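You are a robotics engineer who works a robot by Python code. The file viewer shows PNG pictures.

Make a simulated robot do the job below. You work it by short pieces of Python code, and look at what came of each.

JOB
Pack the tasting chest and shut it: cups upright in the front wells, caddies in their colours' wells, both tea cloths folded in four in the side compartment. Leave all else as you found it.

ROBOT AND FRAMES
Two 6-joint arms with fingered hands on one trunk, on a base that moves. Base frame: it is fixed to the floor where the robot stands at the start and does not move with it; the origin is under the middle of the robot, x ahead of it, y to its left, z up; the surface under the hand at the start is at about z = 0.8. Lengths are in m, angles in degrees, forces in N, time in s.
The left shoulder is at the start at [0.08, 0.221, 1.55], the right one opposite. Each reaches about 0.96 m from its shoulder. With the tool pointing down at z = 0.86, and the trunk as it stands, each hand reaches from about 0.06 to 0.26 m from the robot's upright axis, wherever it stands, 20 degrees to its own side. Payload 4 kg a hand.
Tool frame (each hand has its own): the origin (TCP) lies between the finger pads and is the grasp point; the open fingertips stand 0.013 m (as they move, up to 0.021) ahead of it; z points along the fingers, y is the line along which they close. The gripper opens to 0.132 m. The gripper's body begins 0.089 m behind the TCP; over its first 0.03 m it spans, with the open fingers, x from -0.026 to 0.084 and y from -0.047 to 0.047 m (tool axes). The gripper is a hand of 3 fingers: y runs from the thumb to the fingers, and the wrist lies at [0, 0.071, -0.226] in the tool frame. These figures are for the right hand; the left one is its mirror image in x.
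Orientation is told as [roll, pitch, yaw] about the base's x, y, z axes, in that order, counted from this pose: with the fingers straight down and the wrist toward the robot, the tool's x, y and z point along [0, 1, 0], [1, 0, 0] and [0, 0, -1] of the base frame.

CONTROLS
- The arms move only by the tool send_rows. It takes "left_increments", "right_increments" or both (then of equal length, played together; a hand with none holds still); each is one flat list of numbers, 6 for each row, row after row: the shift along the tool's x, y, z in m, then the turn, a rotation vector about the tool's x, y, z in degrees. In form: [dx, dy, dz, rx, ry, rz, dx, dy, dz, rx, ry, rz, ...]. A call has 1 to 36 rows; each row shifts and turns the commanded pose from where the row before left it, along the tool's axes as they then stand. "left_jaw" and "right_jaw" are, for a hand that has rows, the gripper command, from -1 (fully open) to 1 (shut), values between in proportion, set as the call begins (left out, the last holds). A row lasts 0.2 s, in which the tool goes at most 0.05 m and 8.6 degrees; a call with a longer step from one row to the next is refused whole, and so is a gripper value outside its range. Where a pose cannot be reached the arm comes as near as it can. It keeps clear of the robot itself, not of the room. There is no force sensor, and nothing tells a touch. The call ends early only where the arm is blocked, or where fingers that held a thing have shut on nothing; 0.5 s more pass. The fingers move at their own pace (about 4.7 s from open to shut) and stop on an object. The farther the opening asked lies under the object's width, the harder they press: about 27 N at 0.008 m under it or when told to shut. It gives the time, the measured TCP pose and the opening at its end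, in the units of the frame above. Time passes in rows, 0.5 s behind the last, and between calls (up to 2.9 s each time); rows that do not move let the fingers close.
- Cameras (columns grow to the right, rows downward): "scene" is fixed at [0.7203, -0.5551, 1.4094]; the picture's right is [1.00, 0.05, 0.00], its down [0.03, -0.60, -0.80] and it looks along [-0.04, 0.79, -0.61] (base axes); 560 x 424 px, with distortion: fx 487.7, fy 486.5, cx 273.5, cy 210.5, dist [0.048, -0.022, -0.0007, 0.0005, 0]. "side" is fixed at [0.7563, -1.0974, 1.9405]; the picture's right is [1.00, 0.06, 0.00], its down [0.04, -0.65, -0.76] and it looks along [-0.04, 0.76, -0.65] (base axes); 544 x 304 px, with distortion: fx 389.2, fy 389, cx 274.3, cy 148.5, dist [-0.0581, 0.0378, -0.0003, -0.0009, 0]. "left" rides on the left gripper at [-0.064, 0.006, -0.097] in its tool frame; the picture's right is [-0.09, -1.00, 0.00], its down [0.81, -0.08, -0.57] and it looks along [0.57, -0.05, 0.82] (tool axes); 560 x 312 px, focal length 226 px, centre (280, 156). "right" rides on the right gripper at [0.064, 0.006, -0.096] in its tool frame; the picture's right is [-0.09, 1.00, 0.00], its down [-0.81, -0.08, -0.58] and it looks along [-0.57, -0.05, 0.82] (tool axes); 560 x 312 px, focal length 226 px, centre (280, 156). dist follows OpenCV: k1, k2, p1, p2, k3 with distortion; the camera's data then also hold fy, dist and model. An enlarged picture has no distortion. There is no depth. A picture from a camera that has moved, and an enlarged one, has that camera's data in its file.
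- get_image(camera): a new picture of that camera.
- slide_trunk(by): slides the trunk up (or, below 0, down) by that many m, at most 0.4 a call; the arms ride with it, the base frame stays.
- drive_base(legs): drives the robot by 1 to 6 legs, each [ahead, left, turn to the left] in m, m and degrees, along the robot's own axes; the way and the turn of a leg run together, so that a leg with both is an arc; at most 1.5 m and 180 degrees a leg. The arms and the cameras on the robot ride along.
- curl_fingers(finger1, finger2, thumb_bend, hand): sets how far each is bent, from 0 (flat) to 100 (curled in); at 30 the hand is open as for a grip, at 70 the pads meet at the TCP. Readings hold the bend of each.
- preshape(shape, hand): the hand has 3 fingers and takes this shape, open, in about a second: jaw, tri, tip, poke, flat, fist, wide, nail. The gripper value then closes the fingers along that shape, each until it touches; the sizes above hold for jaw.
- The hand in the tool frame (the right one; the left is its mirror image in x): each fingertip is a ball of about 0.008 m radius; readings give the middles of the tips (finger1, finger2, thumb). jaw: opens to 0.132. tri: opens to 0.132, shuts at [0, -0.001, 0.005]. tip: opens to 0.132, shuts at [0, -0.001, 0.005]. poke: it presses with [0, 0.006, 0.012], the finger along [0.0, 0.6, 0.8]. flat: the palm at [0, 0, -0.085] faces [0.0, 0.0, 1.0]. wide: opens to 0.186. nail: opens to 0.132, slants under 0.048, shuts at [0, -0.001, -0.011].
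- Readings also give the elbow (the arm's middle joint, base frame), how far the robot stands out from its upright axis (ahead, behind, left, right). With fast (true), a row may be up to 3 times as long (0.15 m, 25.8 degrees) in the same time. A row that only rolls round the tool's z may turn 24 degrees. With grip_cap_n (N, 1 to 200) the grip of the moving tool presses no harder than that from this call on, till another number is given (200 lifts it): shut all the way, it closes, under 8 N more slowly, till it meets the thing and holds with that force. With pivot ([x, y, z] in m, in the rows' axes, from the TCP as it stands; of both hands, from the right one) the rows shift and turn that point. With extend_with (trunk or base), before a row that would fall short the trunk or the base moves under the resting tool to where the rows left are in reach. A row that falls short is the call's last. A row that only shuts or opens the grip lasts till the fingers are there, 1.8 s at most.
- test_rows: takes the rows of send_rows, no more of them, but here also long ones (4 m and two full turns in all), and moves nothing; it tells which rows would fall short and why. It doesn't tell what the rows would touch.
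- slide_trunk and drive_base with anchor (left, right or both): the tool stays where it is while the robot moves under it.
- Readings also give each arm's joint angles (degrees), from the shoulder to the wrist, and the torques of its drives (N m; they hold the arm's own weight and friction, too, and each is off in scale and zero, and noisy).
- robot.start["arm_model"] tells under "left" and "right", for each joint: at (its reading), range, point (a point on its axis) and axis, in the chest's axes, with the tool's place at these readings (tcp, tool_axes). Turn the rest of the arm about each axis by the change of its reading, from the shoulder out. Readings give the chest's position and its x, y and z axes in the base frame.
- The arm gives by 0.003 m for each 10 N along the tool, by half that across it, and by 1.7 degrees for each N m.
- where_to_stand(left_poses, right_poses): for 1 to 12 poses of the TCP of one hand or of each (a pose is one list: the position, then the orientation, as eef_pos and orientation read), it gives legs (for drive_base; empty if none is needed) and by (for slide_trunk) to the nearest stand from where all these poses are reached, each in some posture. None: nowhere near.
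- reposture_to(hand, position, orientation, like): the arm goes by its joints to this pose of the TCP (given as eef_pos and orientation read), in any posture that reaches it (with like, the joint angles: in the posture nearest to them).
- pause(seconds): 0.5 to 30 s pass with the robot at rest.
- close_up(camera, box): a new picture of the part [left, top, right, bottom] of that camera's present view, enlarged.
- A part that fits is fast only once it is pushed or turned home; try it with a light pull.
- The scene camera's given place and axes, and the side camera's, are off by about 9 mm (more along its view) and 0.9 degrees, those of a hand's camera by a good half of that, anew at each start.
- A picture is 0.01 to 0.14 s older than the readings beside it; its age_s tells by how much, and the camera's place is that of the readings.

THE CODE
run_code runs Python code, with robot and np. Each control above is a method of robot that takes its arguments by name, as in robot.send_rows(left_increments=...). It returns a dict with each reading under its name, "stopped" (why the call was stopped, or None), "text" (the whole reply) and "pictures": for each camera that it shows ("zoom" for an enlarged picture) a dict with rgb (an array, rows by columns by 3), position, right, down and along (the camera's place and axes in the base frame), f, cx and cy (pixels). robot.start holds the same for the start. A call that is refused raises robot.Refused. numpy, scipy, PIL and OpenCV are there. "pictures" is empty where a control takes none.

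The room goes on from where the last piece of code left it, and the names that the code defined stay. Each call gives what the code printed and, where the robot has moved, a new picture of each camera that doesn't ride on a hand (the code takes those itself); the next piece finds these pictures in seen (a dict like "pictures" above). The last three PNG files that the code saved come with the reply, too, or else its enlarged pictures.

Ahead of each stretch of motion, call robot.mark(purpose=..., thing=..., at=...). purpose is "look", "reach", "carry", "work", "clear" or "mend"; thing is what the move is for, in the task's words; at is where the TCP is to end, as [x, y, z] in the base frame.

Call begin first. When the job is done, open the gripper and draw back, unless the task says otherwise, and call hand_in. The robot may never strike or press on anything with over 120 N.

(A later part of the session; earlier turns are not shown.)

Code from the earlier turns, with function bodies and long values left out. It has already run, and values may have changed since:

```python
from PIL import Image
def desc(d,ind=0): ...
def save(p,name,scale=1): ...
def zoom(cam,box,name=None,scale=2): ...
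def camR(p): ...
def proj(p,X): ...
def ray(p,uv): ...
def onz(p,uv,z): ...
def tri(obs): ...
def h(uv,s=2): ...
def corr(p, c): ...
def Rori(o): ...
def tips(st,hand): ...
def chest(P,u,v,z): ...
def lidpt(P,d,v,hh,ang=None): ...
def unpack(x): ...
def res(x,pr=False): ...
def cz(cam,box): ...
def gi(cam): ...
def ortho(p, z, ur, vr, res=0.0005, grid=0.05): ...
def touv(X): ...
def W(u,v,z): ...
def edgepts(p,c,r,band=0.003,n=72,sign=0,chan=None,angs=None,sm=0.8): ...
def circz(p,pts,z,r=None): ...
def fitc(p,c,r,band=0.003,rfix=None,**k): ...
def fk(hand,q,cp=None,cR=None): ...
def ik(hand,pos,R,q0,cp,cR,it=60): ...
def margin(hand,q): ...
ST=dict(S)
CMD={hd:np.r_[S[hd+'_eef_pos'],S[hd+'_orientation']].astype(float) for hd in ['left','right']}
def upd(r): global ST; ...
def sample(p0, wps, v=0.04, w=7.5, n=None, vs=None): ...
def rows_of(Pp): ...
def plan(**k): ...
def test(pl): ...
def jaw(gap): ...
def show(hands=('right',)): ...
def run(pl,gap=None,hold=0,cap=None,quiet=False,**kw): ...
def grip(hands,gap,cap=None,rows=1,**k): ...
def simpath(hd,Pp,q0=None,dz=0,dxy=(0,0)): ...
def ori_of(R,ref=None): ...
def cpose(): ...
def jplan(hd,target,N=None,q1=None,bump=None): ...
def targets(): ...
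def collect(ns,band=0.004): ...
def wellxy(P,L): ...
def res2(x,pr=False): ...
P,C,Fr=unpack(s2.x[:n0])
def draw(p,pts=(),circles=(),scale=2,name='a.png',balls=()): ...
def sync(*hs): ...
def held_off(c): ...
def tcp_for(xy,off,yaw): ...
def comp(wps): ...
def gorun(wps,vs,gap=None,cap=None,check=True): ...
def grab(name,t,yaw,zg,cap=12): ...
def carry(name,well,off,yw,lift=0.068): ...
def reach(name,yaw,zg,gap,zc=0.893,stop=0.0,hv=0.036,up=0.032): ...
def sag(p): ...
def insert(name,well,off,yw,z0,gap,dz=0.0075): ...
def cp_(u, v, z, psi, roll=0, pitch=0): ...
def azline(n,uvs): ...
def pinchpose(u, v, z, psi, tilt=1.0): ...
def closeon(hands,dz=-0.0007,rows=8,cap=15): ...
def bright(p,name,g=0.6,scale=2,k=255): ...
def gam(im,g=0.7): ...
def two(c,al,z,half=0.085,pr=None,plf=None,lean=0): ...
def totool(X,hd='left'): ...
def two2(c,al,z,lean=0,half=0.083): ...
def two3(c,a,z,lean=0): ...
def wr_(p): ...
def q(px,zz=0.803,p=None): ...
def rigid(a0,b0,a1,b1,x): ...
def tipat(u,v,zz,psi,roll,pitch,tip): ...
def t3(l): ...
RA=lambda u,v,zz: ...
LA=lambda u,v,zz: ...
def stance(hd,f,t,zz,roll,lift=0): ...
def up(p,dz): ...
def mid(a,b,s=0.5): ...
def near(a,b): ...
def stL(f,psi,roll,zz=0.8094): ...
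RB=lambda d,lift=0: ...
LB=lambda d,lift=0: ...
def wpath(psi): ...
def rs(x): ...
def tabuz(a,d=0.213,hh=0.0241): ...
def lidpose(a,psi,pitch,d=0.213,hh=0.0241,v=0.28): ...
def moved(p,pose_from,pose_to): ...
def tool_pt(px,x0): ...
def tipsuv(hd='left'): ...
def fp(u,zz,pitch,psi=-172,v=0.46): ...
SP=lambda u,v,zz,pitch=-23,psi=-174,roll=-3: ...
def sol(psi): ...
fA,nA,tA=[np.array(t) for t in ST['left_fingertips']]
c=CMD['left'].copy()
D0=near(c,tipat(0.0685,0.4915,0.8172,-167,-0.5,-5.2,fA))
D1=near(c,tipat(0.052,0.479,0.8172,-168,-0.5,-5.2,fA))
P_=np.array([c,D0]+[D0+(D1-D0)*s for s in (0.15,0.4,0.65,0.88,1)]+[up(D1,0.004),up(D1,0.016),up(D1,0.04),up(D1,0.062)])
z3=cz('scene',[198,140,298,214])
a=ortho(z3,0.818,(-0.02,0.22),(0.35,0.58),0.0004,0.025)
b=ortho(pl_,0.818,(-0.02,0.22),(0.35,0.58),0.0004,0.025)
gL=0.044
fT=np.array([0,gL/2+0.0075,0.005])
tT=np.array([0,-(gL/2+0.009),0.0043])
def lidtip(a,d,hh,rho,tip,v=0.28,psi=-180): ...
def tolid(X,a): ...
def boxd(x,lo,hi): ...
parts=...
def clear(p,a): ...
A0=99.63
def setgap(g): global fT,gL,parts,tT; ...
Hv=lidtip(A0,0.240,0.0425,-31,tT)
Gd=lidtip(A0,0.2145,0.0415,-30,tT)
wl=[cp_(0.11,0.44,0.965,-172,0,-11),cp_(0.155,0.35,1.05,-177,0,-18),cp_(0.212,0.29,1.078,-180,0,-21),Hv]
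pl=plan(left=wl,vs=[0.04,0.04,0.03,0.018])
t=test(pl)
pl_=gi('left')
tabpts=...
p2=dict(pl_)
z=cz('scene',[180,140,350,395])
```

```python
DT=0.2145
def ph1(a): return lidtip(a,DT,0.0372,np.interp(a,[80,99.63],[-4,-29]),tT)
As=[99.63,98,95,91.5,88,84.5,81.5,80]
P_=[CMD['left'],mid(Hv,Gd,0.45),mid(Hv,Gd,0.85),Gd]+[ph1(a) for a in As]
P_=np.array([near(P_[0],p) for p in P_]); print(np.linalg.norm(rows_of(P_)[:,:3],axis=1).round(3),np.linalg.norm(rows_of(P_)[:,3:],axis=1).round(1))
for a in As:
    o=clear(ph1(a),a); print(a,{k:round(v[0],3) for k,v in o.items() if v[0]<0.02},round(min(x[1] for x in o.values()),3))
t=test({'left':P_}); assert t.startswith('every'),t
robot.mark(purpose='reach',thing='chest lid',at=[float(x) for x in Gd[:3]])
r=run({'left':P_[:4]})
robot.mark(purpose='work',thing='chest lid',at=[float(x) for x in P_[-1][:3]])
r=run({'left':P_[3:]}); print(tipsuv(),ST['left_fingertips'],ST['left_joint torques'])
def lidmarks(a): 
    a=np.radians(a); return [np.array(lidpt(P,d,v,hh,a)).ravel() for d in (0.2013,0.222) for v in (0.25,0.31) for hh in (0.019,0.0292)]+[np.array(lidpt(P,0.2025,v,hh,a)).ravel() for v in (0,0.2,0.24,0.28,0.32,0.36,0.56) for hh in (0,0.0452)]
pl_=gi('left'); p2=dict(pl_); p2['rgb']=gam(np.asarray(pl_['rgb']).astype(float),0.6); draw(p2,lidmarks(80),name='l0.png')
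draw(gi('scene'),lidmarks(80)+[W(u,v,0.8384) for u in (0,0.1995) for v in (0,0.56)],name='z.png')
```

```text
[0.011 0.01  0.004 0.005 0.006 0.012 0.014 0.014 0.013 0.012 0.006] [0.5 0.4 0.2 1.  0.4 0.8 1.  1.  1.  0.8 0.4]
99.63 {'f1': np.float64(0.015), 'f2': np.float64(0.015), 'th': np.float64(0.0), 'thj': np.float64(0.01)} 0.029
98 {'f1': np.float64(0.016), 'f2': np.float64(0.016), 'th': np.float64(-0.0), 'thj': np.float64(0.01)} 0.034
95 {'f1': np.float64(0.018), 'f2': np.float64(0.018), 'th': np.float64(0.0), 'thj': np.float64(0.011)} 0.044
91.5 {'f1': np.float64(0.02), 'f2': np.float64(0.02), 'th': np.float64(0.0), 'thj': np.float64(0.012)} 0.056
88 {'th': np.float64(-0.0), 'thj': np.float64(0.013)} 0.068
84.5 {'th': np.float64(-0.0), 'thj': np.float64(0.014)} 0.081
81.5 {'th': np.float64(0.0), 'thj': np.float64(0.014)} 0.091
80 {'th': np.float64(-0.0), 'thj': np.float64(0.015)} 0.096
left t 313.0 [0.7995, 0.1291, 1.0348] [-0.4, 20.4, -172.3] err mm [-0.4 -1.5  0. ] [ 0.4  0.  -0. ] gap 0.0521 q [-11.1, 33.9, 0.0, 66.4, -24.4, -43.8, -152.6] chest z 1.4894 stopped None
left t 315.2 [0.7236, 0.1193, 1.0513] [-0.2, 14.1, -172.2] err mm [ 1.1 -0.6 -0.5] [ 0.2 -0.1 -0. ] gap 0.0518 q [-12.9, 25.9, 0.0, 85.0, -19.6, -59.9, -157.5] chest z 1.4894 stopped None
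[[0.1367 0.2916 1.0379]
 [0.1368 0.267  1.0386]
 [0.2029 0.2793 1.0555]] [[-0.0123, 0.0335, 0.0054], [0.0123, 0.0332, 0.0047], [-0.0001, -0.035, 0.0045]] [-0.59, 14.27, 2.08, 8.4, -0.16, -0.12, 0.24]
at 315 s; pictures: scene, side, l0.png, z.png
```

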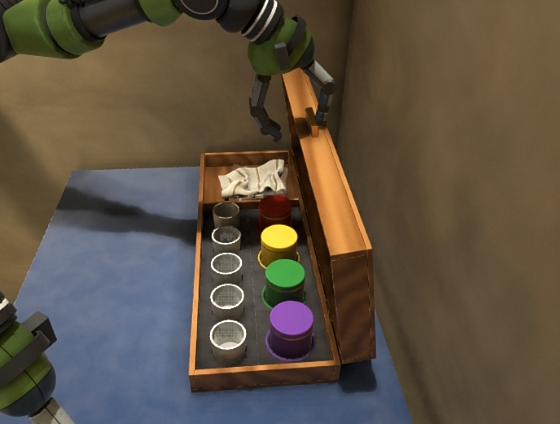

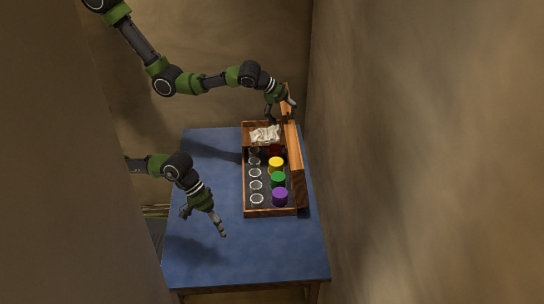

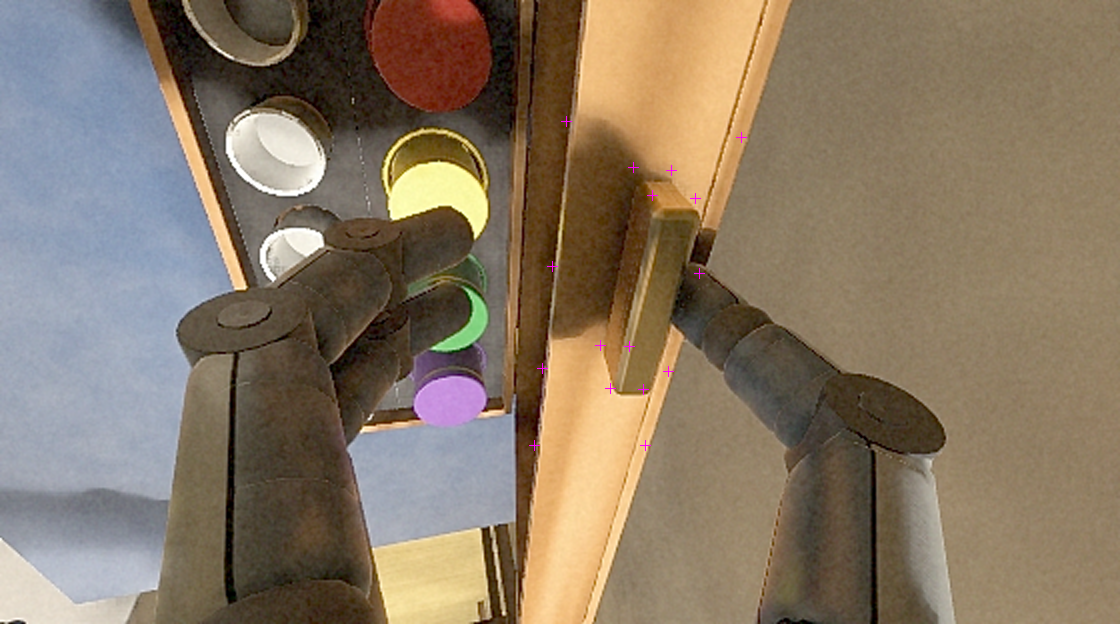

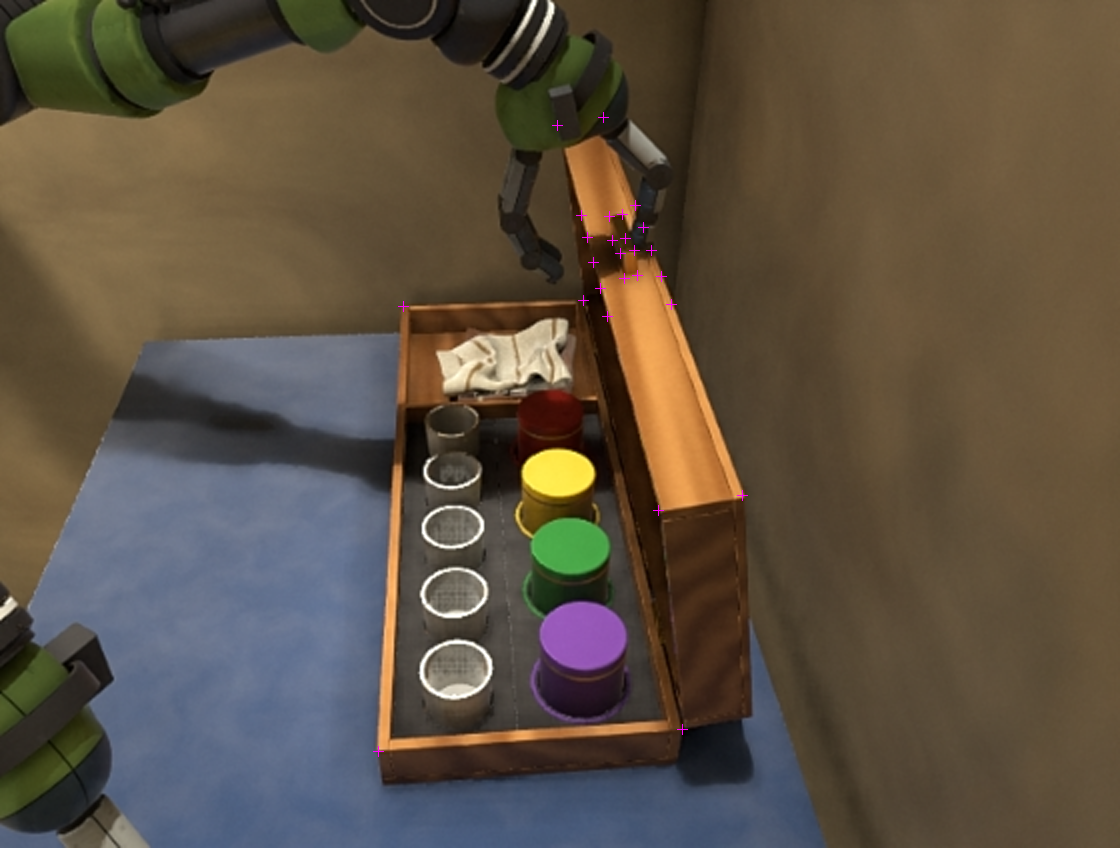

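```python
cT=np.array([0,0,0.0048])
def ph2(a,hh,rho,d=0.2150): return lidtip(a,d,hh,rho,cT)
spec=[(79,0.004,-3),(77.5,0.008,-2),(75.5,0.0115,-1),(73,0.014,0),(70,0.014,0),(66.5,0.014,0.5),(62.5,0.014,1),(58.5,0.014,2),(54.5,0.014,3),(51,0.014,3.5),(48.5,0.014,4)]
P_=[CMD['left']]+[ph2(*s) for s in spec]
P_=np.array([near(P_[0],p) for p in P_]); print(np.linalg.norm(rows_of(P_)[:,:3],axis=1).round(3),np.linalg.norm(rows_of(P_)[:,3:],axis=1).round(1))
print(simpath('left',P_)[:,[0,3,4,5,6,7,8]].round(0).T)
t=test({'left':P_}); assert t.startswith('every'),t
robot.mark(purpose='work',thing='chest lid',at=[float(x) for x in P_[-1][:3]])
r=run({'left':P_},gap=0.028); print(tipsuv(),ST['left_fingertips'],ST['left_joint torques'])
pl_=gi('left'); p2=dict(pl_); p2['rgb']=gam(np.asarray(pl_['rgb']).astype(float),0.6); draw(p2,lidmarks(43.5),name='l0.png')
draw(gi('scene'),lidmarks(43.5)+[W(u,v,0.8384) for u in (0,0.1995) for v in (0,0.56)],name='z.png')
```

```text
[0.004 0.002 0.004 0.007 0.012 0.013 0.015 0.015 0.015 0.013 0.01 ] [0.  0.5 1.  1.5 3.  3.  3.5 3.  3.  3.  2. ]
[[ -13.  -13.  -13.  -13.  -14.  -15.  -16.  -17.  -18.  -19.  -21.  -22.]
 [  84.   85.   85.   87.   89.   92.   95.   98.  100.  101.  102.  102.]
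 [ -19.  -19.  -19.  -20.  -21.  -23.  -26.  -30.  -35.  -40.  -46.  -51.]
 [ -60.  -60.  -60.  -59.  -58.  -56.  -53.  -50.  -46.  -43.  -40.  -38.]
 [-158. -158. -158. -157. -156. -155. -152. -149. -145. -140. -134. -129.]
 [  14.   14.   14.   15.   16.   17.   20.   23.   27.   32.   38.   43.]
 [   0.    0.    0.    0.    0.    0.    0.    0.    0.    0.    0.    0.]]
left t 318.0 [0.6235, 0.1055, 1.0132] [-0.2, 37.5, -172.1] err mm [-0.7 -0.9  0.7] [0.2 0.  0.2] gap 0.0276 q [-22.2, -0.4, 0.0, 102.6, -51.7, -38.8, -128.4] chest z 1.4894 stopped None
[[0.0522 0.2917 0.9961]
 [0.052  0.267  0.9957]
 [0.0879 0.2798 1.0239]] [[-0.0124, 0.022, 0.0047], [0.0123, 0.0224, 0.0048], [-0.0005, -0.0232, 0.0043]] [0.44, 6.73, 1.18, 7.44, -0.41, 0.32, 0.32]
at 318 s; pictures: scene, side, l0.png, z.png
```

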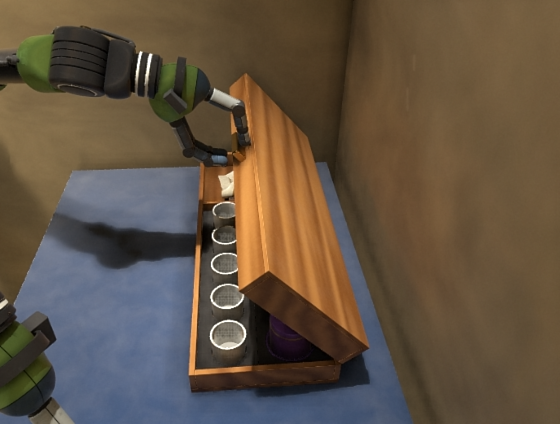

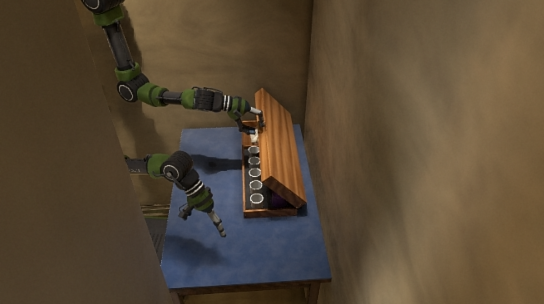

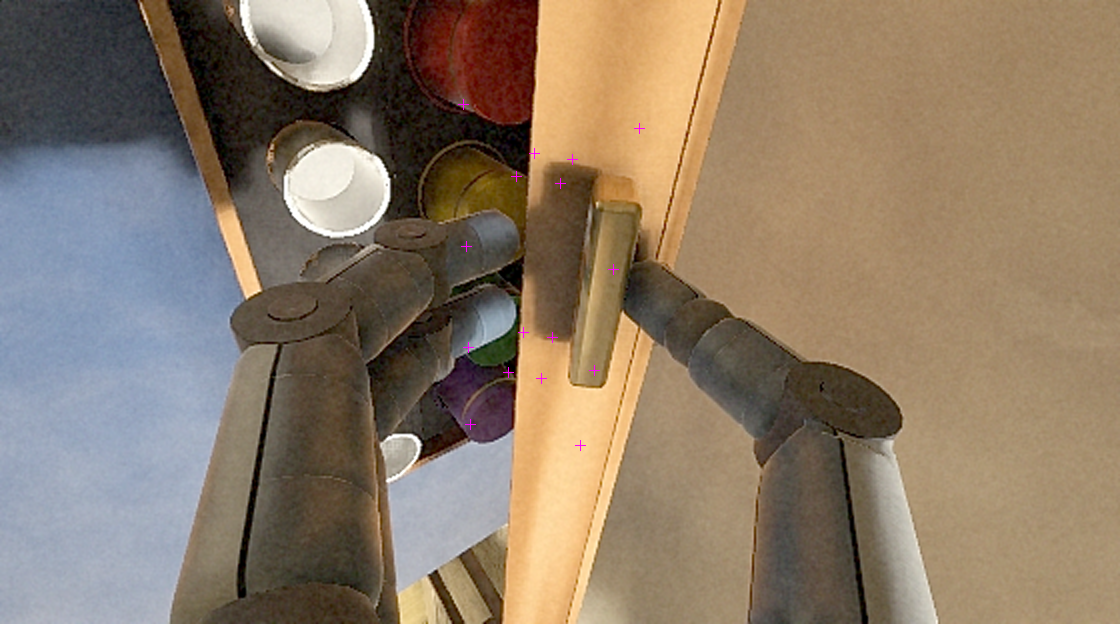

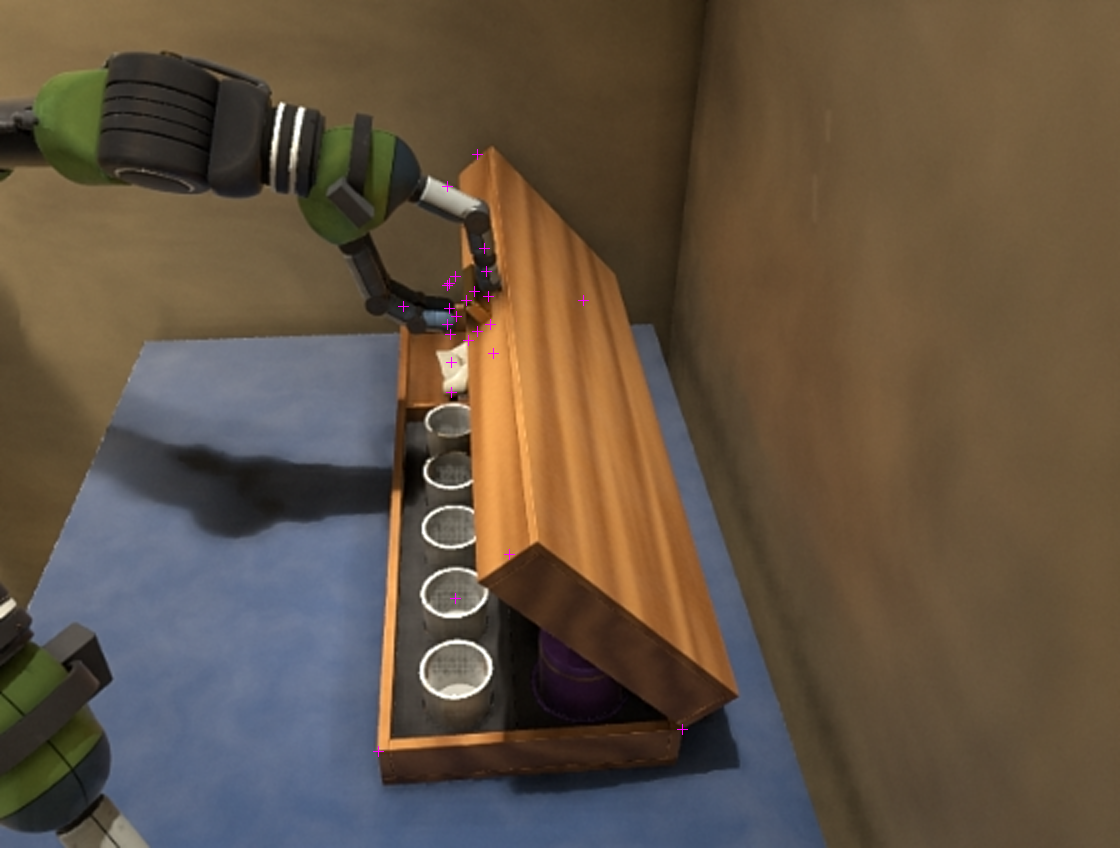

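```python
setgap(0.046); aN=48.7
tr=[lidtip(aN,0.2165,-0.004,5,fT),lidtip(aN,0.216,0.001,7,fT),lidtip(aN,0.2155,0.004,11,fT),lidtip(aN,0.2145,0.005,16,fT),lidtip(aN,0.2145,0.003,20,fT)]
As=[48.5,45.5,41.5,37,32,27,22,17,12.5,8.5,5.5,3.5]
dn=[lidtip(a,0.1905-0.002*(48.5-a)/48.5,0.0532,np.interp(a,[0,48.5],[26,22]),tT) for a in As]
P_=[CMD['left']]+tr+dn; P_=np.array([near(P_[0],p) for p in P_])
print(np.linalg.norm(rows_of(P_)[:,:3],axis=1).round(3),np.linalg.norm(rows_of(P_)[:,3:],axis=1).round(1))
for p_,a in zip(P_[1:],[aN]*5+As):
    o=clear(p_,a); print(a,np.round(tolid(p_[:3]+Rori(p_[3:])@fT,a)[[0,2]],4),np.round(tolid(p_[:3]+Rori(p_[3:])@tT,a)[[0,2]],4),{k:round(float(v[0]),3) for k,v in o.items() if v[0]<0.012},'table',round(min(x[2] for x in o.values()),3))
print(simpath('left',P_)[:,[0,1,3,4,5,6,7,8]].round(0).T)
print(test({'left':P_}))
```

```text
[0.014 0.005 0.004 0.004 0.003 0.009 0.011 0.014 0.016 0.018 0.018 0.018 0.018 0.016 0.014 0.011 0.007] [1.2 2.  4.  5.  4.  1.8 2.8 3.7 4.1 4.6 4.6 4.6 4.6 4.1 3.7 2.8 1.8]
48.7 [ 0.2165 -0.004 ] [0.2117 0.0586] {'f1': 0.007, 'f2': 0.007, 'th': 0.008} table 0.189
48.7 [0.216 0.001] [0.209  0.0634] {'f1': 0.006, 'f2': 0.005, 'th': 0.011} table 0.192
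48.7 [0.2155 0.004 ] [0.2042 0.0658] {'f1': 0.005, 'f2': 0.005} table 0.194
48.7 [0.2145 0.005 ] [0.1979 0.0656] {'f1': 0.004, 'f2': 0.004} table 0.194
48.7 [0.2145 0.003 ] [0.1937 0.0623] {'f1': 0.004, 'f2': 0.004, 'th': 0.009} table 0.193
48.5 [ 0.2134 -0.0053] [0.1905 0.0532] {'f1': 0.004, 'f2': 0.004, 'th': 0.0} table 0.186
45.5 [ 0.2135 -0.0052] [0.1904 0.0532] {'f1': 0.004, 'f2': 0.004, 'th': -0.0} table 0.178
41.5 [ 0.2137 -0.0051] [0.1902 0.0532] {'f1': 0.004, 'f2': 0.004, 'th': 0.0} table 0.167
37 [ 0.2139 -0.0049] [0.19   0.0532] {'f1': 0.004, 'f2': 0.004, 'th': 0.0} table 0.154
32 [ 0.2141 -0.0047] [0.1898 0.0532] {'f1': 0.005, 'f2': 0.005, 'th': 0.0} table 0.139
27 [ 0.2143 -0.0046] [0.1896 0.0532] {'f1': 0.005, 'f2': 0.005, 'th': 0.0} table 0.123
22 [ 0.2145 -0.0044] [0.1894 0.0532] {'f1': 0.005, 'f2': 0.005, 'th': -0.0} table 0.106
17 [ 0.2147 -0.0042] [0.1892 0.0532] {'f1': 0.005, 'f2': 0.005, 'th': 0.0} table 0.088
12.5 [ 0.2149 -0.004 ] [0.189  0.0532] {'f1': 0.005, 'f2': 0.005, 'th': 0.0} table 0.072
8.5 [ 0.2151 -0.0039] [0.1889 0.0532] {'f1': 0.005, 'f2': 0.005, 'th': 0.0} table 0.057
5.5 [ 0.2152 -0.0038] [0.1887 0.0532] {'f1': 0.005, 'f2': 0.005, 'th': 0.0} table 0.046
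3.5 [ 0.2153 -0.0037] [0.1886 0.0532] {'f1': 0.005, 'f2': 0.005, 'th': 0.0} table 0.039
[[ -22.  -21.  -20.  -19.  -18.  -17.  -17.  -18.  -20.  -21.  -23.  -25.  -27.  -28.  -30.  -31.  -32.  -32.]
 [   0.    2.    4.    6.    9.   11.   11.    8.    4.    1.   -3.   -5.   -7.   -8.   -8.   -7.   -6.   -5.]
 [ 102.  101.  101.  100.   99.   98.   98.   99.  100.  100.   99.   97.   93.   89.   83.   77.   72.   68.]
 [ -51.  -47.  -43.  -37.  -31.  -28.  -27.  -30.  -35.  -43.  -54.  -68.  -84. -100. -112. -120. -126. -129.]
 [ -38.  -39.  -41.  -45.  -49.  -53.  -54.  -51.  -47.  -42.  -38.  -35.  -35.  -37.  -41.  -46.  -51.  -54.]
 [-129. -133. -137. -142. -147. -150. -150. -147. -142. -135. -123. -109.  -93.  -77.  -64.  -55.  -49.  -45.]
 [  43.   39.   35.   30.   25.   22.   22.   25.   30.   37.   48.   50.   54.   58.   52.   44.   38.   35.]
 [   0.    0.    0.    0.    0.    0.    0.    0.    0.    0.    0.    0.    0.    0.    0.    0.    0.    0.]]
every row is in reach
left fingertips at the last pose, as now bent (base frame): [[0.546, 0.108, 0.855], [0.55, 0.084, 0.855], [0.569, 0.099, 0.895]]
at 318 s; pictures: scene, side
```

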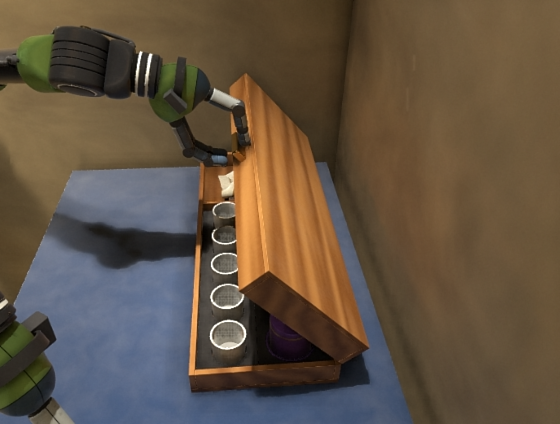

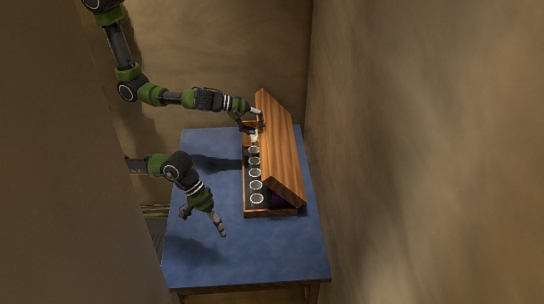

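```python
robot.mark(purpose='work',thing='chest lid',at=[float(x) for x in P_[-1][:3]])
r=run({'left':P_},gap=gL); print(tipsuv(),ST['left_fingertips'],ST['left_joint torques'])
pl_=gi('left'); p2=dict(pl_); p2['rgb']=gam(np.asarray(pl_['rgb']).astype(float),0.6); draw(p2,lidmarks(3.5),name='l0.png')
draw(gi('scene'),lidmarks(3.5)+[W(u,v,0.8384) for u in (0,0.1995) for v in (0,0.56)],name='z.png')
```

```text
left t 322.0 [0.5545, 0.0965, 0.8773] [-0.2, 60.7, -172.3] err mm [-0.8 -0.3  0.1] [0.1 0.1 0. ] gap 0.0456 q [-32.6, -5.8, 0.0, 69.5, -128.1, -54.1, -45.9] chest z 1.4894 stopped None
[[-0.013   0.2912  0.8481]
 [-0.0133  0.2679  0.8478]
 [ 0.0163  0.2801  0.9031]] [[-0.0114, 0.0305, 0.0054], [0.0119, 0.0309, 0.0052], [-0.0004, -0.0318, 0.004]] [0.54, 5.65, 1.4, 7.65, -0.83, -0.58, 0.28]
at 322 s; pictures: scene, side, l0.png, z.png
```

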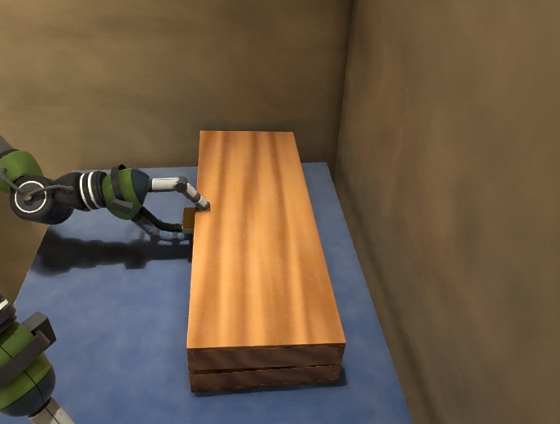

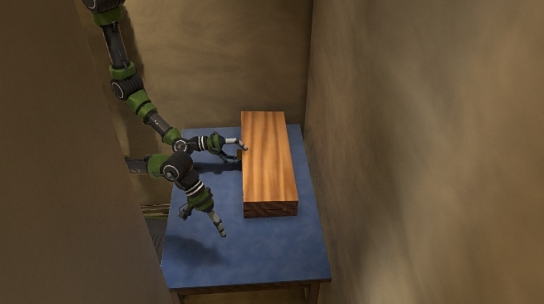

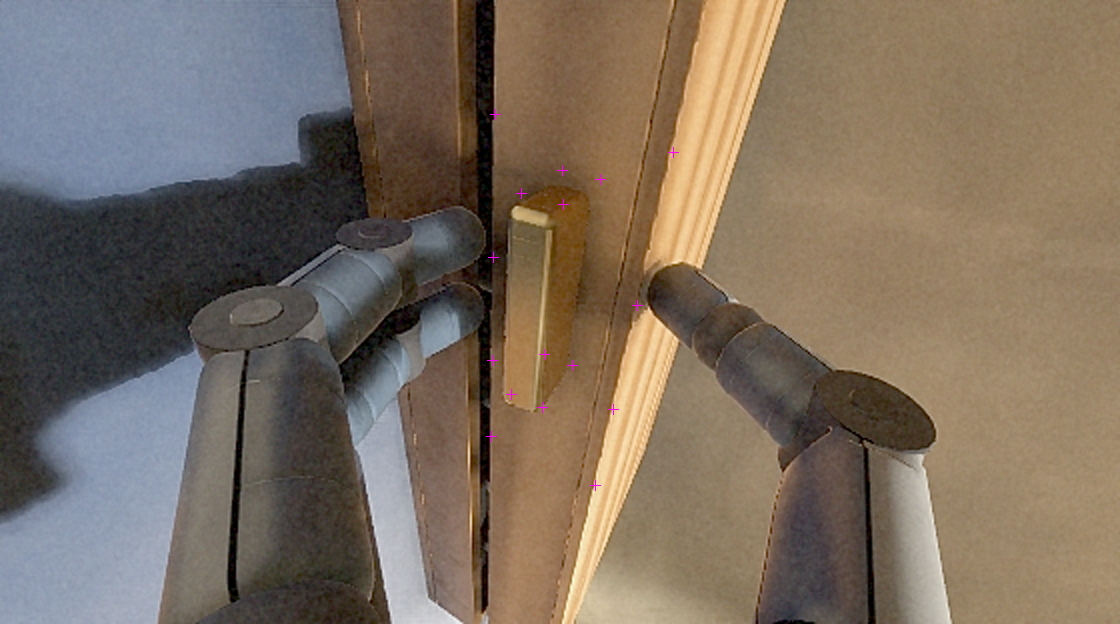

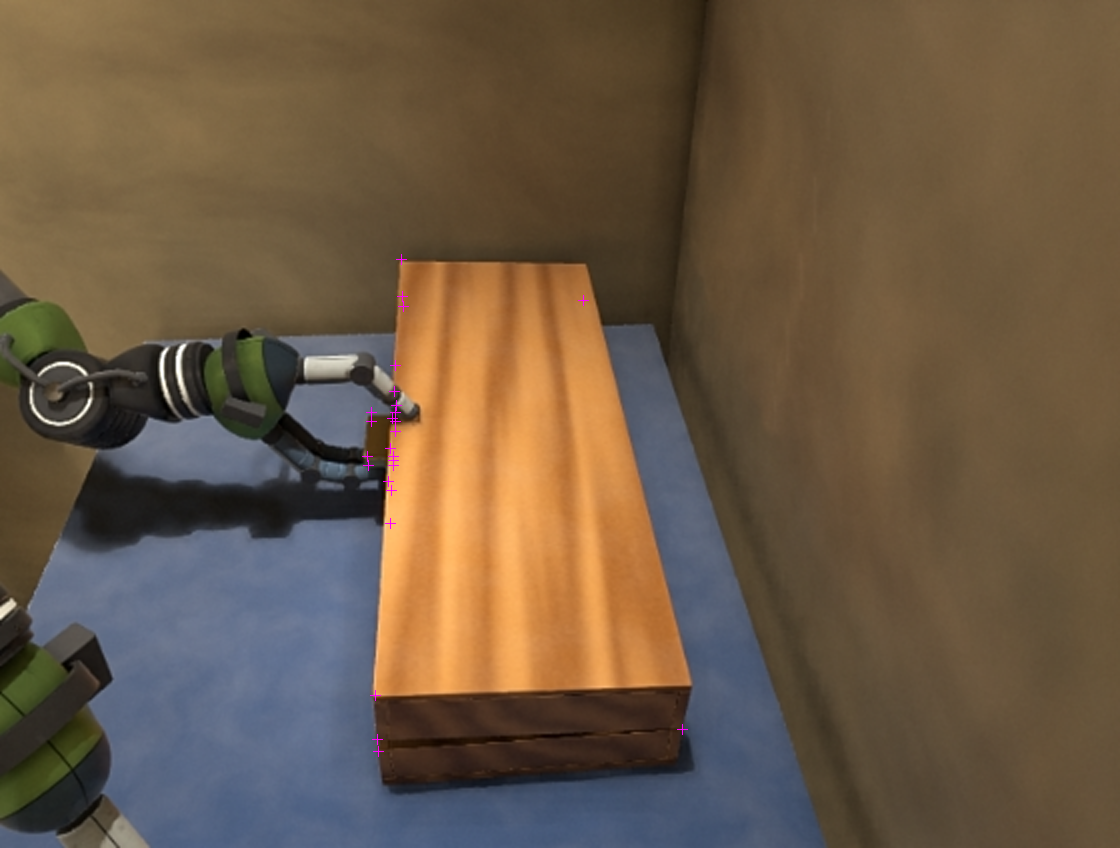

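```python
dn=[lidtip(a,0.1892,0.0532,26,tT) for a in (2.2,1.0,0.2)]+[up(lidtip(0,0.1892,0.0532,26,tT),-0.002)]
P_=np.array([CMD['left']]+[near(CMD['left'],p) for p in dn]); t=test({'left':P_}); assert t.startswith('every'),t
robot.mark(purpose='work',thing='chest lid',at=[float(x) for x in P_[-1][:3]])
r=run({'left':P_}); print(tipsuv(),ST['left_fingertips'],ST['left_joint torques'])
pl_=gi('left'); p2=dict(pl_); p2['rgb']=gam(np.asarray(pl_['rgb']).astype(float),0.6); draw(p2,lidmarks(0),name='l0.png')
z=cz('scene',[175,335,355,400]); bright(z,'z.png',0.6)
```

```text
left t 323.3 [0.5513, 0.096, 0.8642] [-0.7, 64.4, -172.7] err mm [-1.3 -0.5  1.5] [ 0.4 -0.4  0.1] gap 0.0474 q [-33.3, -3.3, 0.0, 61.1, -133.3, -61.0, -39.8] chest z 1.4894 stopped None
[[-0.0143  0.2913  0.8344]
 [-0.0146  0.268   0.834 ]
 [ 0.0122  0.2794  0.8935]] [[-0.0114, 0.0305, 0.0054], [0.0119, 0.0309, 0.0052], [0.0002, -0.0343, 0.0037]] [0.0, 6.24, 0.83, 5.5, -0.47, -0.03, 0.39]
at 323 s; pictures: scene, side, l0.png, z.png
```

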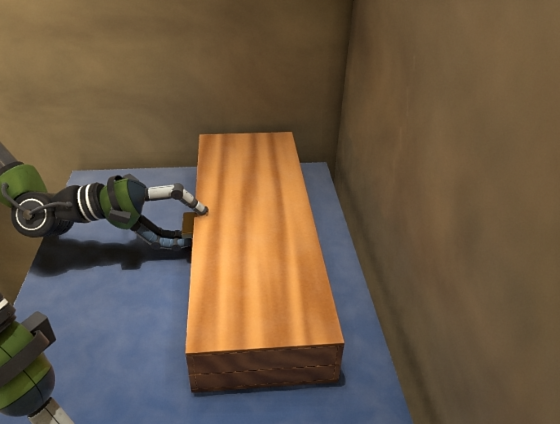

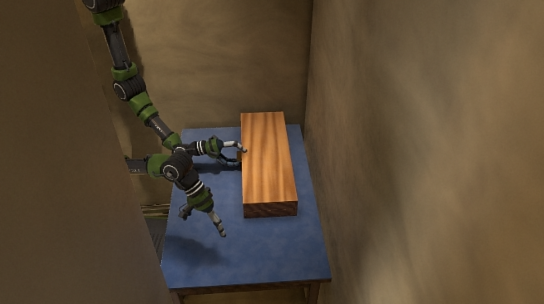

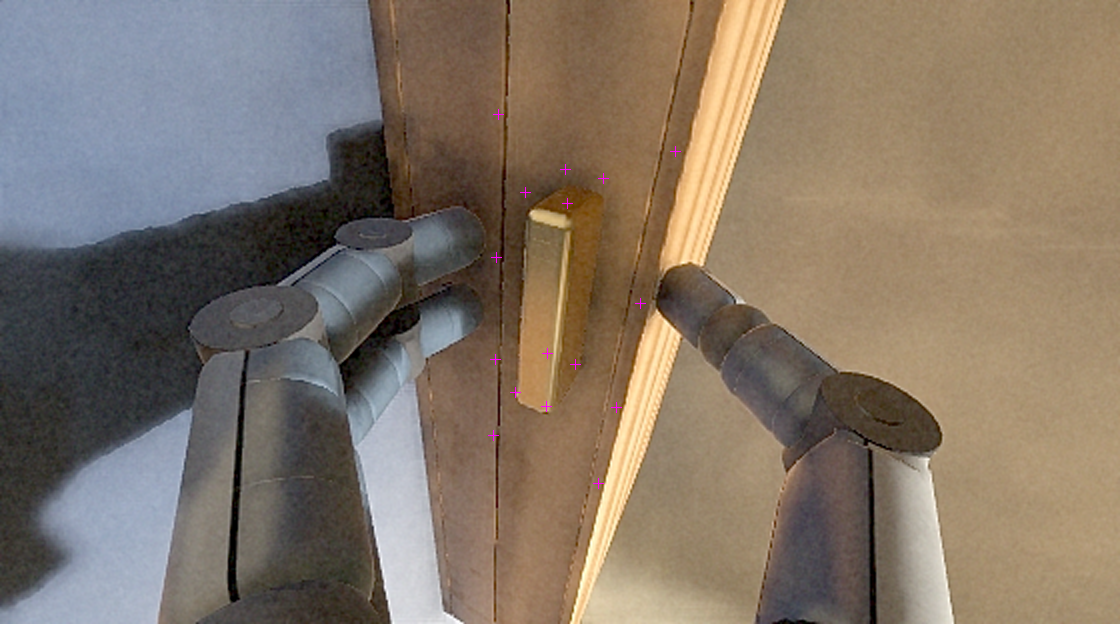

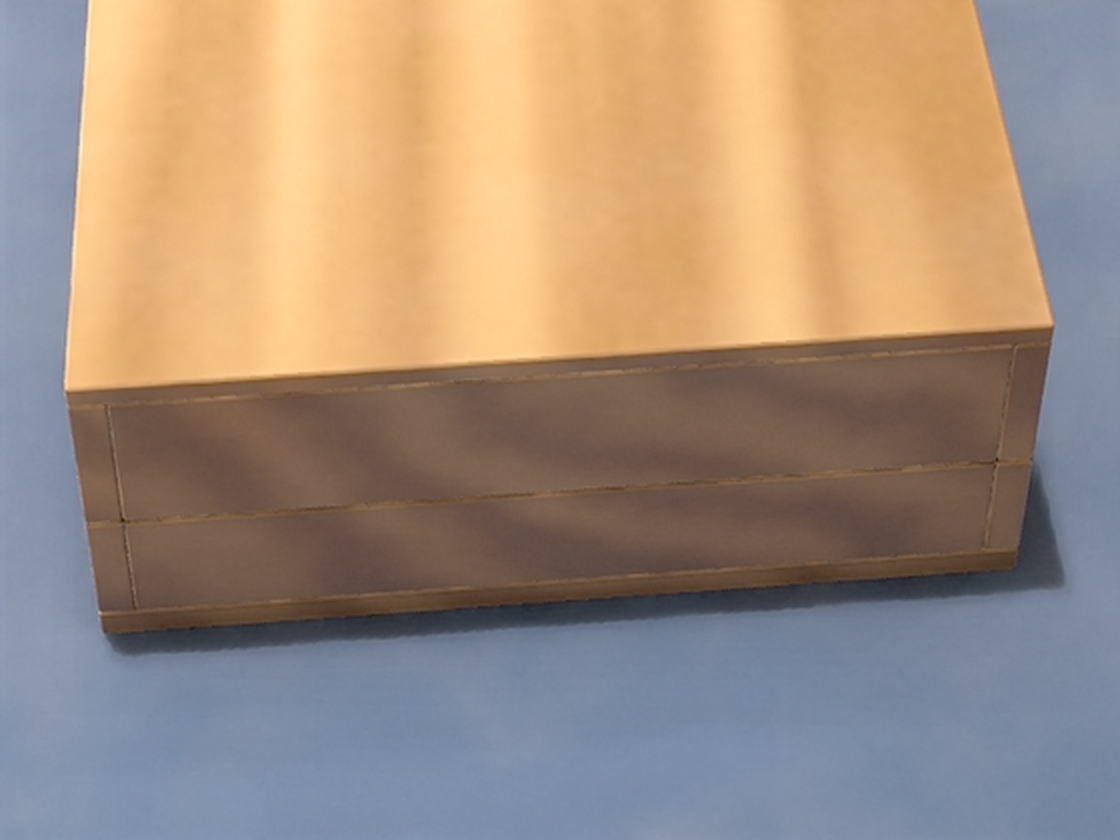

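```python
c=CMD['left'].copy(); u0,v0=touv(c[:3])
wl=[cp_(u0-0.004,v0,c[2]+0.007,-180,0,-63),cp_(u0-0.035,v0,c[2]+0.012,-180,0,-59),cp_(-0.075,0.285,0.915,-177,0,-48),cp_(-0.11,0.30,0.975,-170,0,-28)]
pl=plan(left=wl,vs=[0.006,0.018,0.028,0.03]); t=test(pl); print(t,len(pl['left'])); print(simpath('left',pl['left'])[:,[0,1,3,4,5,6,7,8]].round(0).T)
for i,p_ in enumerate(pl['left']):
    setgap(min(0.132,0.047+0.0056*i)); o=clear(p_,0); print(i,round(min(x[0] for x in o.values()),3),round(min(x[2] for x in o.values()),3),end=' | ')
```

```text
every row is in reach
left fingertips at the last pose, as now bent (base frame): [[0.417, 0.104, 0.955], [0.424, 0.081, 0.957], [0.475, 0.111, 0.987]] 10
[[ -33.  -33.  -33.  -35.  -38.  -39.  -40.  -40.  -38.  -37.]
 [  -3.   -3.   -5.   -7.  -11.  -15.  -18.  -20.  -20.  -19.]
 [  60.   62.   65.   70.   77.   88.   99.  107.  114.  119.]
 [-134. -133. -131. -126. -120. -107.  -92.  -78.  -65.  -57.]
 [ -60.  -59.  -58.  -57.  -54.  -51.  -50.  -52.  -56.  -60.]
 [ -39.  -40.  -42.  -47.  -53.  -65.  -79.  -92. -104. -111.]
 [  30.   31.   33.   38.   44.   51.   48.   40.   33.   28.]
 [   0.    0.    0.    0.    0.    0.    0.    0.    0.    0.]]
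0 -0.002 0.023 | 1 0.004 0.025 | 2 0.011 0.026 | 3 0.015 0.027 | 4 0.027 0.031 | 5 0.052 0.052 | 6 0.074 0.074 | 7 0.093 0.096 | 8 0.11 0.119 | 9 0.12 0.134 |
at 323 s; pictures: scene, side
```

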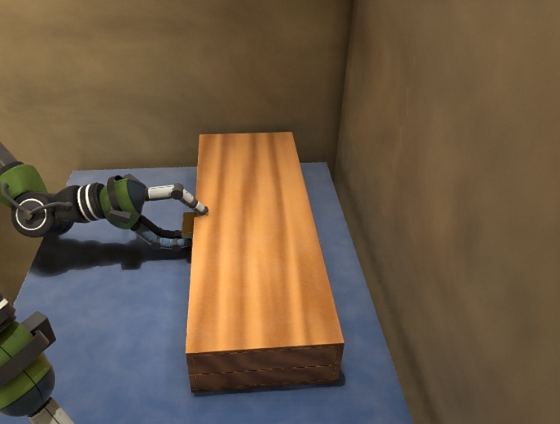

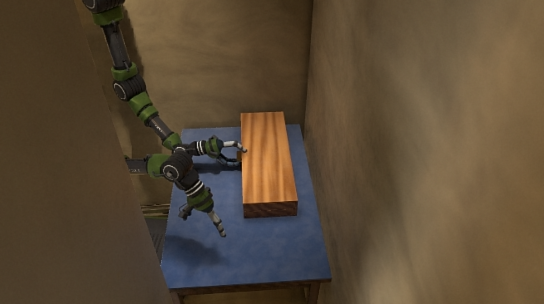

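```python
wl[0]=cp_(u0-0.009,v0,c[2]+0.007,-180,0,-63)
pl=plan(left=wl,vs=[0.01,0.018,0.026,0.026]); t=test(pl); assert t.startswith('every'),t
robot.mark(purpose='clear',thing='chest lid',at=[float(x) for x in wl[-1][:3]])
r=run(pl,gap=0.132,hold=1); show(['left','right'])
pl_=gi('left'); bright(pl_,'l0.png',0.6)
z=cz('scene',[175,335,355,400]); bright(z,'z.png',0.6)
draw(gi('scene'),lidmarks(0)+[W(u,v,0.8384) for u in (0,0.1995) for v in (0,0.56)],name='s.png')
```

```text
left t 325.4 [0.4702, 0.0942, 0.9346] [4.0, 42.4, -165.4] err mm [ 24.7  -7.7 -40.4] [  5.3 -13.9  -3.8] gap 0.1314 q [-40.9, -19.5, 0.0, 104.1, -84.7, -52.1, -86.0] chest z 1.4894 stopped stopped in row 9 (left hand): the arm was blocked; the commanded pose is now the measured one
clock: 325.4
left_eef_pos: [0.4702, 0.0942, 0.9346]
left_orientation: [4.0, 42.4, -165.4]
left_finger_gap: 0.1314
left_shape: jaw
left_bend: [30.0, 30.0, 30.0]
left_fingertips: [[-0.0123, 0.0741, 0.0049], [0.0126, 0.0741, 0.0043], [-0.0005, -0.0745, 0.0042]]
left_joint angles: [-40.9, -19.5, 0.0, 104.1, -84.7, -52.1, -86.0]
left_joint torques: [0.3, 2.04, 1.79, 9.43, -0.74, 0.16, 0.3]
left_elbow: [0.013, 0.279, 1.123]
right_eef_pos: [0.4875, -0.3176, 0.9309]
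right_orientation: [0.1, 0.0, 153.0]
right_finger_gap: 0.1314
right_shape: jaw
right_bend: [30.0, 30.0, 30.0]
right_fingertips: [[0.0129, 0.074, 0.0061], [-0.0116, 0.0747, 0.0051], [-0.0001, -0.0751, 0.0045]]
right_joint angles: [10.5, -4.6, 0.0, 108.4, -11.6, -65.4, -162.4]
right_joint torques: [2.62, 5.38, -0.49, 7.04, 0.05, 0.62, -0.12]
right_elbow: [0.088, -0.222, 1.113]
left joints allow a turn about the tool's z of: [40.0, -290.0]
trunk travel left (down, up): [-0.742, 0.098]
robot x, y, heading: [0.0008, 0.0001, 0.2]
stands out: [0.57, 0.29, 0.35, 0.4]
chest position: [0.0021, -0.0009, 1.4894]
chest axes: [[1.0, 0.0, -0.0014], [0.0, 1.0, 0.0006], [0.0014, -0.0006, 1.0]]
stopped in row 9 (left hand): the arm was blocked; the commanded pose is now the measured one
left t 325.4 [0.4702, 0.0942, 0.9346] [4.0, 42.4, -165.4] err mm [ 24.7  -7.7 -40.4] [  5.3 -13.9  -3.8] gap 0.1314 q [-40.9, -19.5, 0.0, 104.1, -84.7, -52.1, -86.0] chest z 1.4894 stopped stopped in row 9 (left hand): the arm was blocked; the commanded pose is now the measured one
right t 325.4 [0.4875, -0.3176, 0.9309] [0.1, 0.0, 153.0] err mm [-0.6 -1.4  0.9] [-0.1  0.   0.1] gap 0.1314 q [10.5, -4.6, 0.0, 108.4, -11.6, -65.4, -162.4] chest z 1.4894 stopped stopped in row 9 (left hand): the arm was blocked; the commanded pose is now the measured one
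at 325 s; pictures: scene, side, l0.png, z.png, s.png
```

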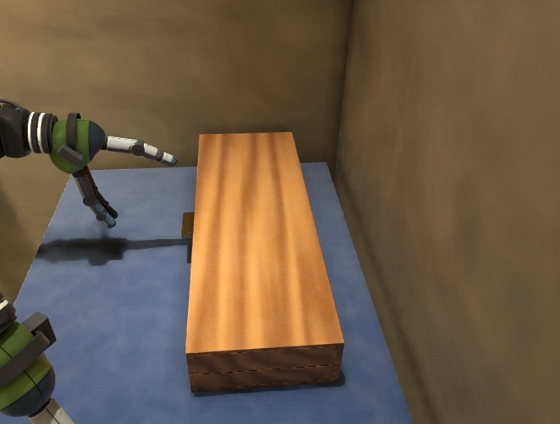

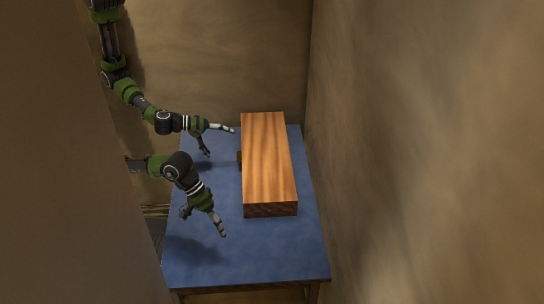

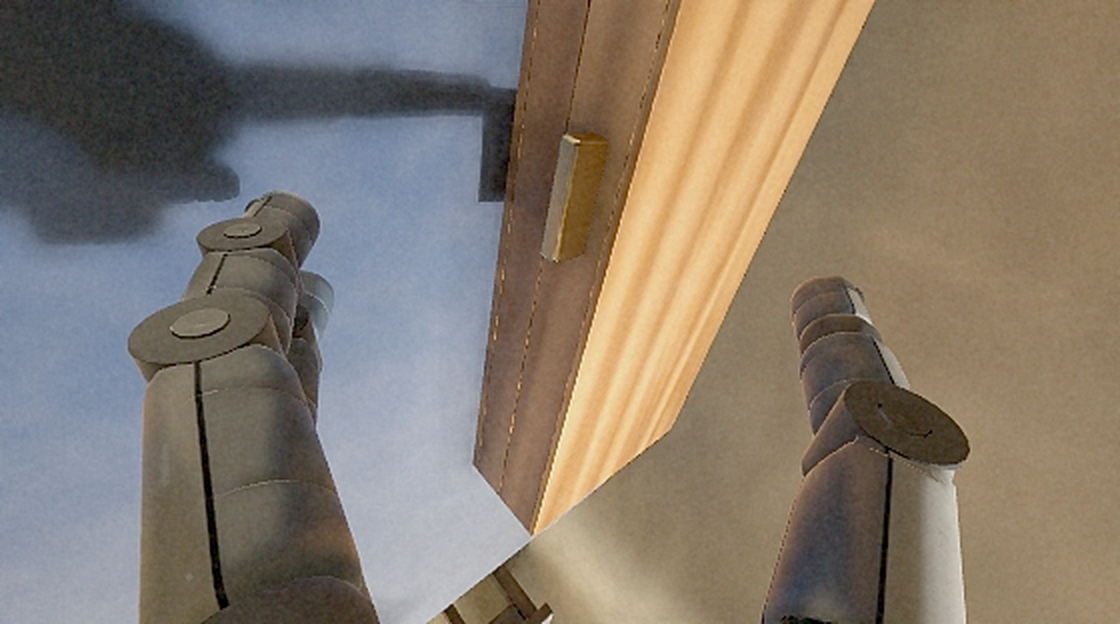

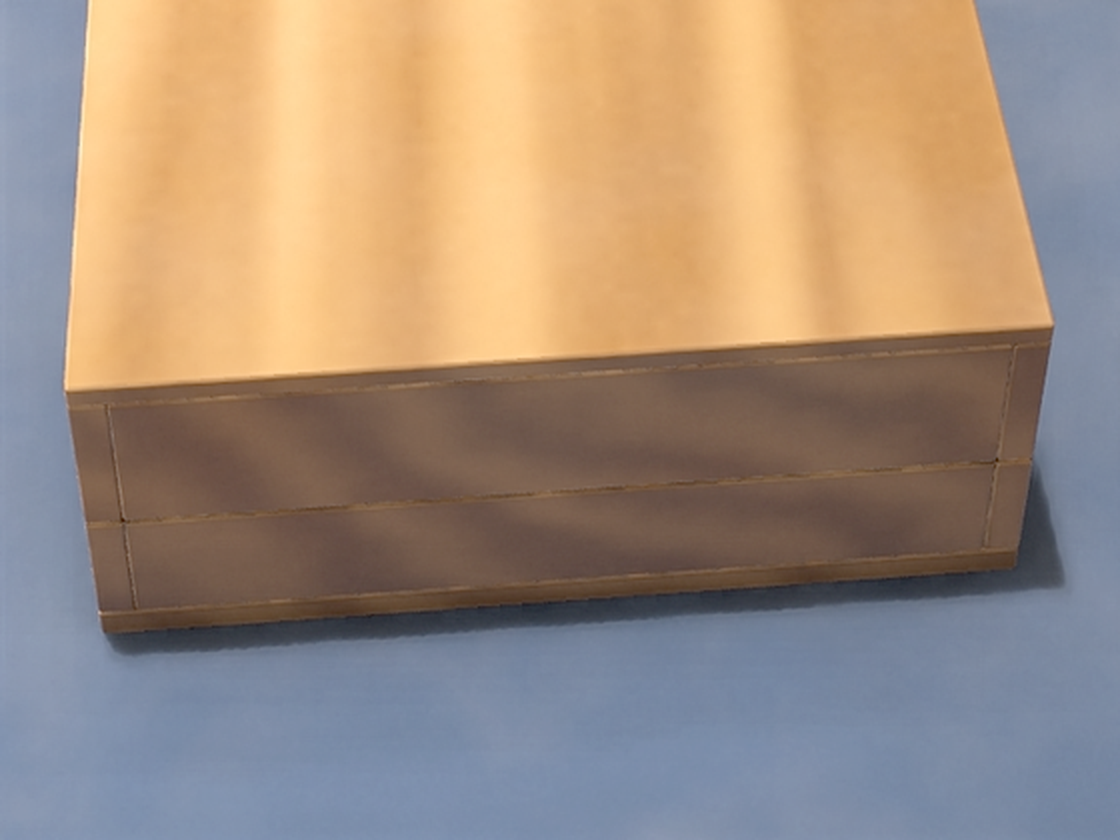

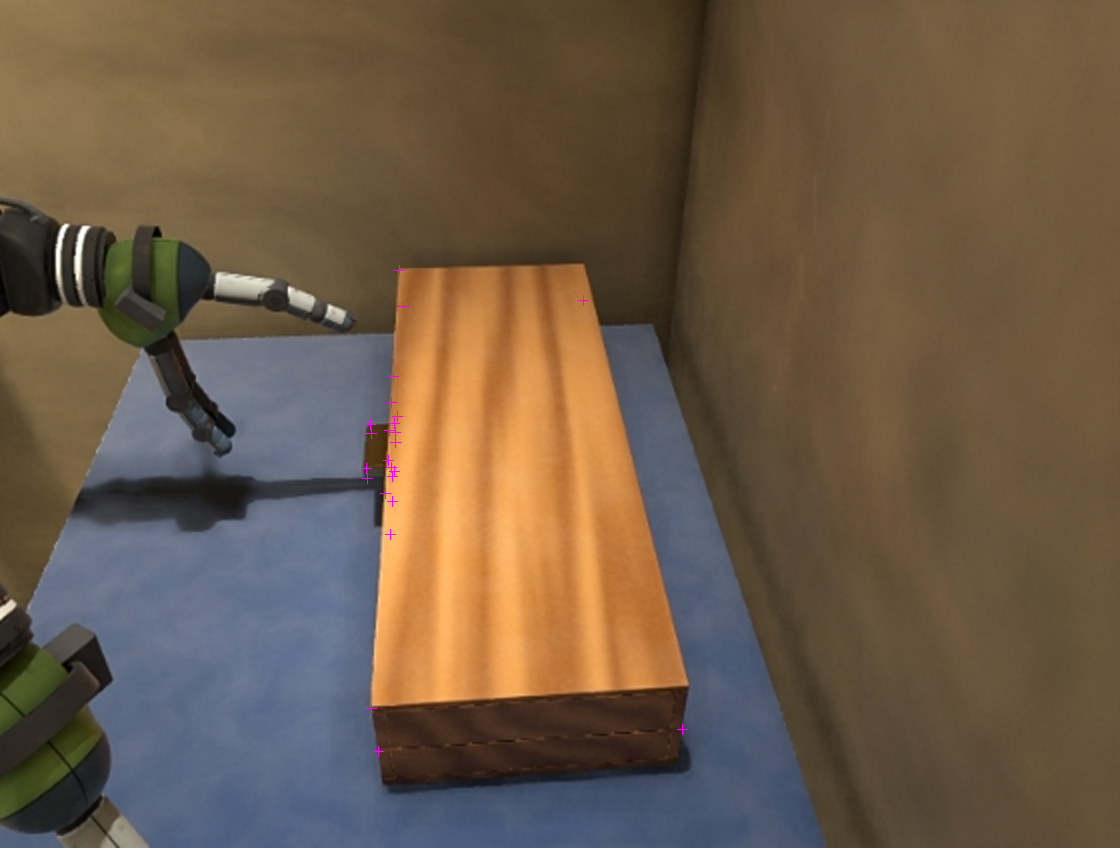

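```python
sync('left')
e=np.array(ST['left_elbow']); print('elbow uv',touv(e),'left wall v=0.612')
z2=cz('side',[70,20,230,160]); bright(z2,'z2.png',0.6)
c=CMD['left'].copy(); print(c,touv(c[:3]))
cp0,cR0=cpose()
for tgt in (cp_(-0.085,0.36,1.0,-165,0,-25),cp_(-0.07,0.37,1.02,-162,0,-20)):
    Pp,qt=jplan('left',near(c,tgt)); s=simpath('left',Pp); print(len(Pp)); print(s[:,[0,1,3,4,5,6,7]].round(0).T)
    print(test({'left':Pp}))
```

```text
elbow uv [-0.5142  0.5347] left wall v=0.612
[   0.4702    0.0942    0.9346    4.       42.4    -165.4   ] [-0.0866  0.289 ]
5
[[ -40.  -36.  -31.  -26.  -22.]
 [ -19.  -19.  -19.  -19.  -20.]
 [ 104.  108.  114.  120.  124.]
 [ -85.  -76.  -64.  -53.  -45.]
 [ -51.  -53.  -54.  -56.  -57.]
 [ -86.  -94. -105. -116. -124.]
 [  43.   39.   33.   27.   23.]]
every row is in reach
left fingertips at the last pose, as now bent (base frame): [[0.398, 0.148, 0.963], [0.406, 0.126, 0.966], [0.525, 0.194, 1.026]]
6
[[ -40.  -37.  -32.  -26.  -21.  -18.]
 [ -19.  -18.  -17.  -16.  -15.  -14.]
 [ 104.  107.  112.  117.  123.  126.]
 [ -85.  -77.  -66.  -55.  -44.  -37.]
 [ -51.  -53.  -57.  -60.  -63.  -64.]
 [ -86.  -93. -104. -115. -126. -133.]
 [  43.   40.   35.   30.   24.   21.]]
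every row is in reach
left fingertips at the last pose, as now bent (base frame): [[0.409, 0.156, 0.989], [0.419, 0.135, 0.992], [0.539, 0.209, 1.04]]
at 325 s; pictures: scene, side, z2.png
```

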